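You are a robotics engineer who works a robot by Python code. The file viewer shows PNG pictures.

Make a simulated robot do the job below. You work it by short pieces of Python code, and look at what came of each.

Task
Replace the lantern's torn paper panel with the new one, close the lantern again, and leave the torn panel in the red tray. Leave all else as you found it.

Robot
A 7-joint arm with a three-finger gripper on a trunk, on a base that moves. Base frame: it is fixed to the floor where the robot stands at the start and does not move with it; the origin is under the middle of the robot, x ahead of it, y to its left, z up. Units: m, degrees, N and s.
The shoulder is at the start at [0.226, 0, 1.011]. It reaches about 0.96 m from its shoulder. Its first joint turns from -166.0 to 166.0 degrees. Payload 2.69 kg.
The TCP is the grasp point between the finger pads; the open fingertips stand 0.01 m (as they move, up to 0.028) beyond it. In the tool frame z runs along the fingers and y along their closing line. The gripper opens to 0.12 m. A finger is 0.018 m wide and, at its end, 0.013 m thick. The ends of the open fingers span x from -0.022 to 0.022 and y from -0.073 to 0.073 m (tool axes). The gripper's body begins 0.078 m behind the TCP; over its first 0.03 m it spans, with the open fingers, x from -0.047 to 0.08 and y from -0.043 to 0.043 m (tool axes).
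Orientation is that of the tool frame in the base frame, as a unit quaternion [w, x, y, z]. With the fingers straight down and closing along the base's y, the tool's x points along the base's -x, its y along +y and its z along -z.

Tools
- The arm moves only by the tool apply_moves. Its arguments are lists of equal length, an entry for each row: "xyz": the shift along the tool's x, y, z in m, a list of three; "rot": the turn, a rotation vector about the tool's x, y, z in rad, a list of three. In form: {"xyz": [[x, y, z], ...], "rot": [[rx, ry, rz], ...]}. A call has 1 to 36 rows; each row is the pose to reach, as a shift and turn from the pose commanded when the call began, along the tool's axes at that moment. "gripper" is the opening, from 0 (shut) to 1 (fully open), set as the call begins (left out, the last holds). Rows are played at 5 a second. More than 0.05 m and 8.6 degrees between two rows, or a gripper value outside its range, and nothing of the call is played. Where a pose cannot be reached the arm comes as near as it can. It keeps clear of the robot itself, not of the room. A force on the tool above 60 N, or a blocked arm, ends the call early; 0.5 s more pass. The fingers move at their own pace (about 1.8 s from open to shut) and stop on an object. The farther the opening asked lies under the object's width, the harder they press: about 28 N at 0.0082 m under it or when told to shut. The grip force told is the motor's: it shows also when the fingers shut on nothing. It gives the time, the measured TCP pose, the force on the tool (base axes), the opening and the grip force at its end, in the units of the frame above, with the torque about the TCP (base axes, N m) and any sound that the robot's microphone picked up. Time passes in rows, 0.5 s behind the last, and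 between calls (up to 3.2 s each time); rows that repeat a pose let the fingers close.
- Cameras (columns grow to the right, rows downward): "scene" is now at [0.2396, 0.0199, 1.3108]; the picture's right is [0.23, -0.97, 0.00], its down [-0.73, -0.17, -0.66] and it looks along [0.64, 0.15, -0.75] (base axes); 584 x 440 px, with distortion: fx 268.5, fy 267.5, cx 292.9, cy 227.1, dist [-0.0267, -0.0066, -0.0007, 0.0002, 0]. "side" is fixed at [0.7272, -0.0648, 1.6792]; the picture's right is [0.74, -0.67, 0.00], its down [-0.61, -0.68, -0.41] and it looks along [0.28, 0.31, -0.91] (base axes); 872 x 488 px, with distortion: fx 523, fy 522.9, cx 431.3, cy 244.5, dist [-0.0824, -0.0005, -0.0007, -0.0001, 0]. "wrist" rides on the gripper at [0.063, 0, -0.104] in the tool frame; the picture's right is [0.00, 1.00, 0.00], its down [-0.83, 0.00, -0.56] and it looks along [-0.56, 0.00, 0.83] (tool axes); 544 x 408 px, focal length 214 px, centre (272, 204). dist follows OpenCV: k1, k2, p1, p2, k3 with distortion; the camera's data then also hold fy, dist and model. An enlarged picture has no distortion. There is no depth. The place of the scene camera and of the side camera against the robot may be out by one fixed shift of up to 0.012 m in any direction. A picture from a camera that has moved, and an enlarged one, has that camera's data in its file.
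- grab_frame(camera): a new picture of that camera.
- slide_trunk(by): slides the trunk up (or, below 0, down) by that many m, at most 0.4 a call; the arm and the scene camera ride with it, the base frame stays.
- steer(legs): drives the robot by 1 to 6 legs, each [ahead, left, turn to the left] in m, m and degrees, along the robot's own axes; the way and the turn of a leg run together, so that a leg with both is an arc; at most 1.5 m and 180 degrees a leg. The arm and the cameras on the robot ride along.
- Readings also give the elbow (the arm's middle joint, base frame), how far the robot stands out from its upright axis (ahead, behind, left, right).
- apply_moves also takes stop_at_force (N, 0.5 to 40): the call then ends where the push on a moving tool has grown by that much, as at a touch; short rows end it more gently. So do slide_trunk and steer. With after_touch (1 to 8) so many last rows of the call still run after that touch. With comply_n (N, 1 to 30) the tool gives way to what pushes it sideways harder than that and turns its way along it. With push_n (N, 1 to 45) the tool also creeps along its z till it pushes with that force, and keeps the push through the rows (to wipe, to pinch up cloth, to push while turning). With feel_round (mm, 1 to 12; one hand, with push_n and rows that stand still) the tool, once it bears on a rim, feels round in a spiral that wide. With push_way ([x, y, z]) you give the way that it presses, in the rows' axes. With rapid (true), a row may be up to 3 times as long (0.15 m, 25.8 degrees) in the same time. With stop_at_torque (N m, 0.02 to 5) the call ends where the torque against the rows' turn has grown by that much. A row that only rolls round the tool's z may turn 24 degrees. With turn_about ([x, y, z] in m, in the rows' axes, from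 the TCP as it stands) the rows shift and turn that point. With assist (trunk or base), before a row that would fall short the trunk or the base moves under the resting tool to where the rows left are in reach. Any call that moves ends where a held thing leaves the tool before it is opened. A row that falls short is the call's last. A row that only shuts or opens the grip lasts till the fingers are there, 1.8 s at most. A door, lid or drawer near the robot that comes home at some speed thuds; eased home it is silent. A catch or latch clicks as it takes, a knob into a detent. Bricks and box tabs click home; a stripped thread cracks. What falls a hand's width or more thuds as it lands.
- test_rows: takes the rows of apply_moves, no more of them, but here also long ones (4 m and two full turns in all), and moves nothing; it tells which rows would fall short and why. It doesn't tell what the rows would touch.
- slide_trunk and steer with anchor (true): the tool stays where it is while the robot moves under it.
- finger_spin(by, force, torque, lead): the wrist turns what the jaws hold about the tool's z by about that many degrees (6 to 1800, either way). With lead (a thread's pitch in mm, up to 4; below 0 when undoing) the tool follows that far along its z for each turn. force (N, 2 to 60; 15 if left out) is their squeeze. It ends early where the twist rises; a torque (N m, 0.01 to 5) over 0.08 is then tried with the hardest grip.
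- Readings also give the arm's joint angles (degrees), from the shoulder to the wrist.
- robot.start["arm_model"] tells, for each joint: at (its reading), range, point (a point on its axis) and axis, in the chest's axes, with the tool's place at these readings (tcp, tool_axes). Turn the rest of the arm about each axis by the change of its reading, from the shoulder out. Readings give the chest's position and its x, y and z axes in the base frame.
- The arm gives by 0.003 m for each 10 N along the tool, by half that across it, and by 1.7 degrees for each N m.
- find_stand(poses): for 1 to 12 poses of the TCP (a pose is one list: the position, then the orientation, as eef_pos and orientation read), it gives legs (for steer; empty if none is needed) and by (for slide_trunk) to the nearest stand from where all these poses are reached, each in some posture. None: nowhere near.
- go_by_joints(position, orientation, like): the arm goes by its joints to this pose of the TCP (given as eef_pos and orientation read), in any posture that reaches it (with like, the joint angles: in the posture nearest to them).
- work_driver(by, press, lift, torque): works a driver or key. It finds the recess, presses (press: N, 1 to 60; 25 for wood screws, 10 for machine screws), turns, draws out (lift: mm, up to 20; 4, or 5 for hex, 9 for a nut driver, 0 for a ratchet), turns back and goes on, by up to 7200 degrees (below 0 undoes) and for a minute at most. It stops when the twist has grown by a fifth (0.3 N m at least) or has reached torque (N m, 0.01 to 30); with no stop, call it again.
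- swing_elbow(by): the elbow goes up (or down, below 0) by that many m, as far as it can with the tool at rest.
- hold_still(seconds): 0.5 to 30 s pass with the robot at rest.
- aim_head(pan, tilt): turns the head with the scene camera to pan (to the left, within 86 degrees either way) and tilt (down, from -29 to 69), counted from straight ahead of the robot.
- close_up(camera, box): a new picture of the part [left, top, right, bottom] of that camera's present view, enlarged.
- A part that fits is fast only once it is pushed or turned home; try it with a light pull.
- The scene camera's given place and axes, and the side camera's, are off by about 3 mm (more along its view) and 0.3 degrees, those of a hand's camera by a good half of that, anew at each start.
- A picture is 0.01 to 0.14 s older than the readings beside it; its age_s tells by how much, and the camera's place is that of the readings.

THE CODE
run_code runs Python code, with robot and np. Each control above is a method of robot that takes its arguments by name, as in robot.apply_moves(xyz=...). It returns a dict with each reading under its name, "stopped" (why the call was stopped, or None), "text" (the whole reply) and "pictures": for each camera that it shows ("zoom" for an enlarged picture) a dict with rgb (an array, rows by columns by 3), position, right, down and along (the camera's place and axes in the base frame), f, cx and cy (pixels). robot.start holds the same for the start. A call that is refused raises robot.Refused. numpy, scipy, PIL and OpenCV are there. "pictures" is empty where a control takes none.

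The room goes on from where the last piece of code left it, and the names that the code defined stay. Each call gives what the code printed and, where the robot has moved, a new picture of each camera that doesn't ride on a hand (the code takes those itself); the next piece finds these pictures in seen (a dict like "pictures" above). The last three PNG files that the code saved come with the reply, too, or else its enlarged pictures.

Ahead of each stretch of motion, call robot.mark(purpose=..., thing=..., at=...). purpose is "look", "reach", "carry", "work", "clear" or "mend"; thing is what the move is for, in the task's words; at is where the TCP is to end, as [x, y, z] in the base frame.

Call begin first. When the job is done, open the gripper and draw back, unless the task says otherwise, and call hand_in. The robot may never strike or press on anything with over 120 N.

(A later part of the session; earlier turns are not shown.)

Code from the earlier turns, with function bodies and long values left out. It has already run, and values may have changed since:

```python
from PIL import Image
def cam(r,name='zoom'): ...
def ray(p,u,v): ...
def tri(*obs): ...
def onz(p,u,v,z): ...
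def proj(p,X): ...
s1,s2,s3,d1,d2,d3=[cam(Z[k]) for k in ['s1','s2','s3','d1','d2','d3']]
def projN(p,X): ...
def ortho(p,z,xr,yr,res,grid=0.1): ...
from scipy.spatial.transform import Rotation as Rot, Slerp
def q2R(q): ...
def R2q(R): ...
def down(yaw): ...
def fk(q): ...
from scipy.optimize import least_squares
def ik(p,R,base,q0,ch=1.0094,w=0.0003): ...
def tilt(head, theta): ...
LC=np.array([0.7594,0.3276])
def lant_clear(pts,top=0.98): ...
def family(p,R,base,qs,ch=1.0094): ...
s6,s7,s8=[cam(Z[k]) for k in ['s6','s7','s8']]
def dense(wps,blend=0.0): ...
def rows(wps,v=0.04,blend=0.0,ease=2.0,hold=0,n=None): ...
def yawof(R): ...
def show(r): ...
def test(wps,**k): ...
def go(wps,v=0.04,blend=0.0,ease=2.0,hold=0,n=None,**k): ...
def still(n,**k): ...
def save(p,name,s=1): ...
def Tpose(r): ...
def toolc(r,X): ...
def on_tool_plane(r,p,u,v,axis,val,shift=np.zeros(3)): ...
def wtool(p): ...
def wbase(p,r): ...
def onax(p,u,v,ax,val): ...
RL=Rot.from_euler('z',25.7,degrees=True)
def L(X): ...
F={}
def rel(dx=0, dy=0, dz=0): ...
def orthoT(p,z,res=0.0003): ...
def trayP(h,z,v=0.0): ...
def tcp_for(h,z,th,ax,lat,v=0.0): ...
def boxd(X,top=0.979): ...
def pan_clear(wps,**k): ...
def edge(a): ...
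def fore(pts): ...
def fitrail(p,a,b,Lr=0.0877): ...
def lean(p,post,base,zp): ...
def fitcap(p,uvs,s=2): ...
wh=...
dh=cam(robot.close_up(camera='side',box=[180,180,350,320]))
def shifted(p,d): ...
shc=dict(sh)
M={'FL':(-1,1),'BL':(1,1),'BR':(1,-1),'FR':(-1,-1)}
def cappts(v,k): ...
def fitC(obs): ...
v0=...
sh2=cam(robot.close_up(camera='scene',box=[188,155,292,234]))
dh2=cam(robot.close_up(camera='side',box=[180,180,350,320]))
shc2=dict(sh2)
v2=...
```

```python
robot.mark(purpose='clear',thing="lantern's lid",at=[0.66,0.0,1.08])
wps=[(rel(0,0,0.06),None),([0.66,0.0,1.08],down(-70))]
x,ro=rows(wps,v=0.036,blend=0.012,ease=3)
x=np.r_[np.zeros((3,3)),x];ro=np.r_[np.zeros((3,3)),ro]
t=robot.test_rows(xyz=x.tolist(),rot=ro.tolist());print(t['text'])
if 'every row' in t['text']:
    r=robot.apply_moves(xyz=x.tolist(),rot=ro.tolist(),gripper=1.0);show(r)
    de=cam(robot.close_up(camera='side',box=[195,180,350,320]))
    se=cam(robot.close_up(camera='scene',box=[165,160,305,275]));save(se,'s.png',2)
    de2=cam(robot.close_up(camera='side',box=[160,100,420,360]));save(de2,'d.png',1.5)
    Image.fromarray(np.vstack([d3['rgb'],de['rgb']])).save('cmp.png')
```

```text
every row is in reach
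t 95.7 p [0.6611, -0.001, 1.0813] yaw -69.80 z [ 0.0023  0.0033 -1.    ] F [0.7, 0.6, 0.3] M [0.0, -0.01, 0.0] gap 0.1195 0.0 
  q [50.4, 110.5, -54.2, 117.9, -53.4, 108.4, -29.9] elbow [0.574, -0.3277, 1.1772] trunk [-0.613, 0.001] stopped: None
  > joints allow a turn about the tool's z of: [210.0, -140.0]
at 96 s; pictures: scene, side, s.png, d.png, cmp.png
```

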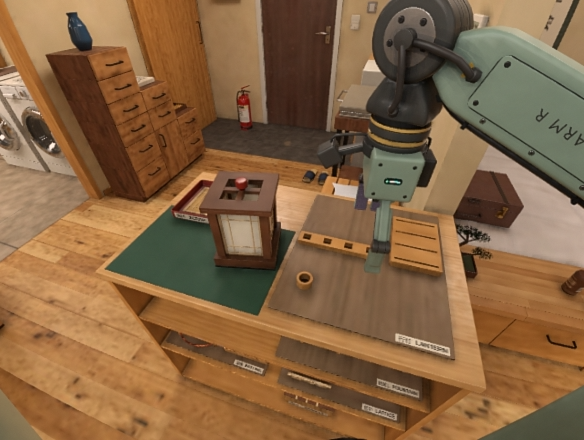

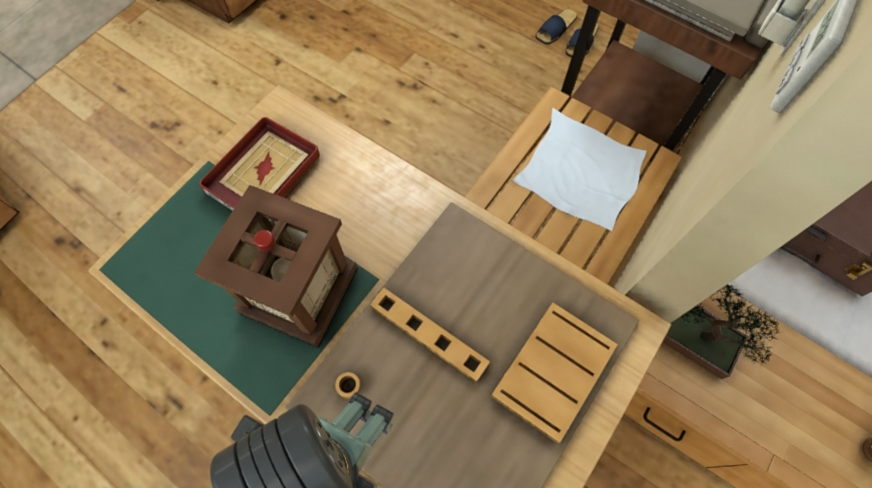

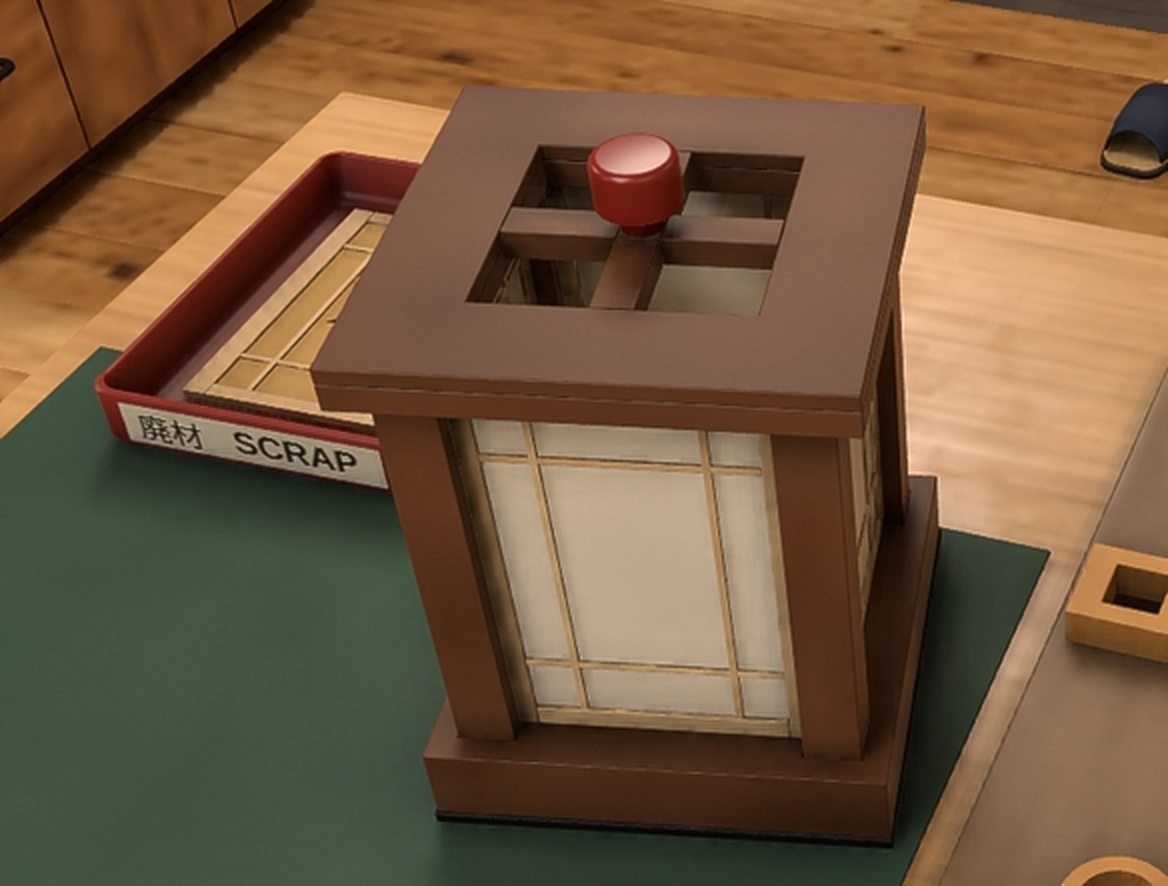

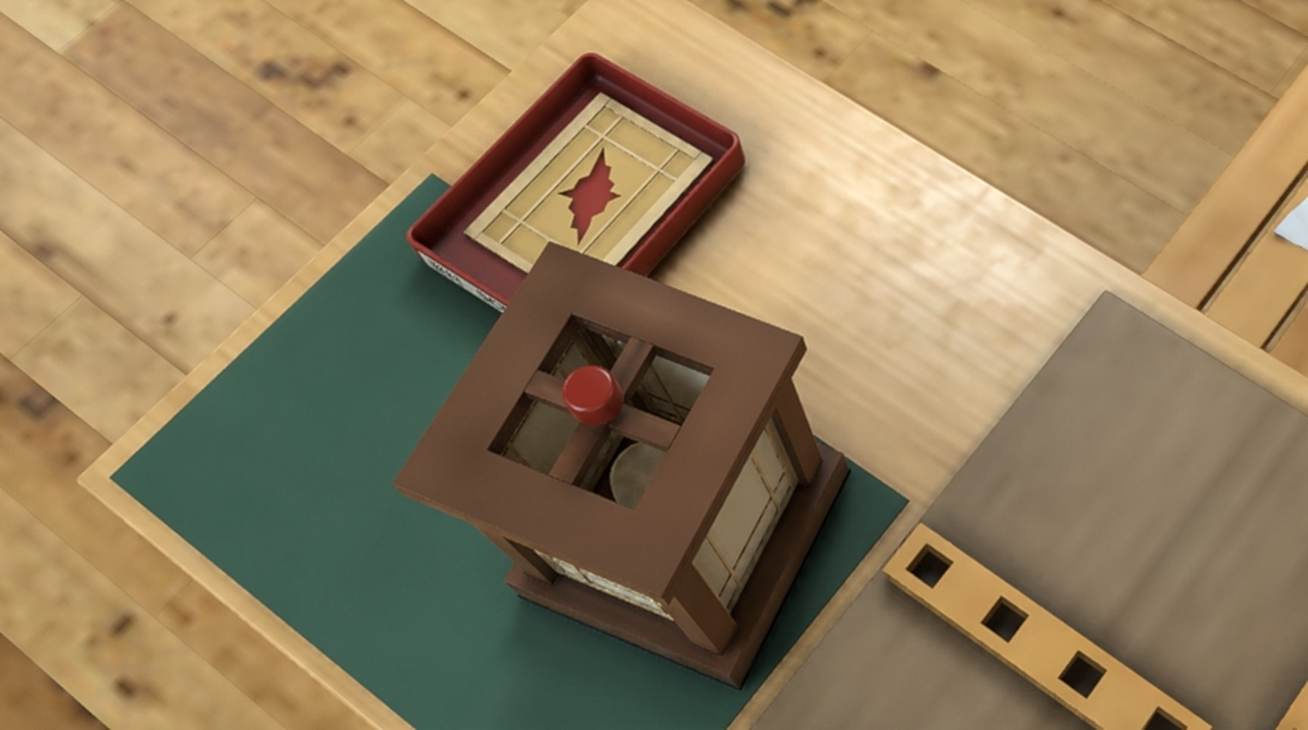

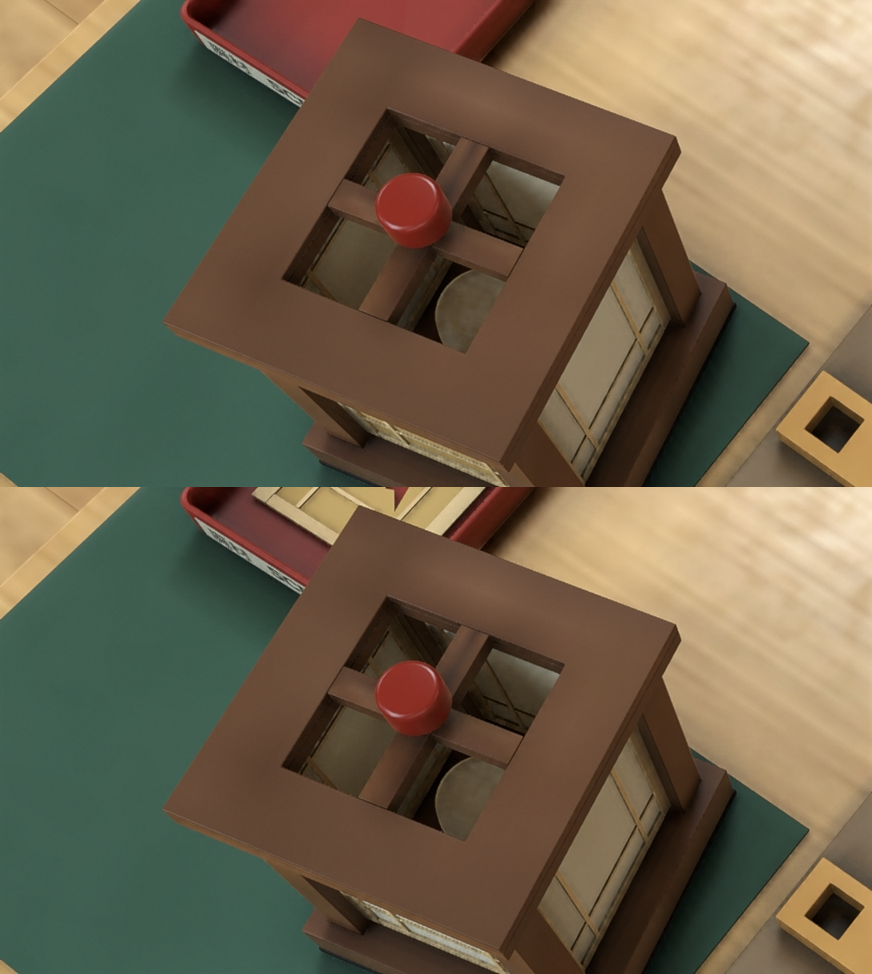

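Request:
hand_in()

```text
Handed in.
```

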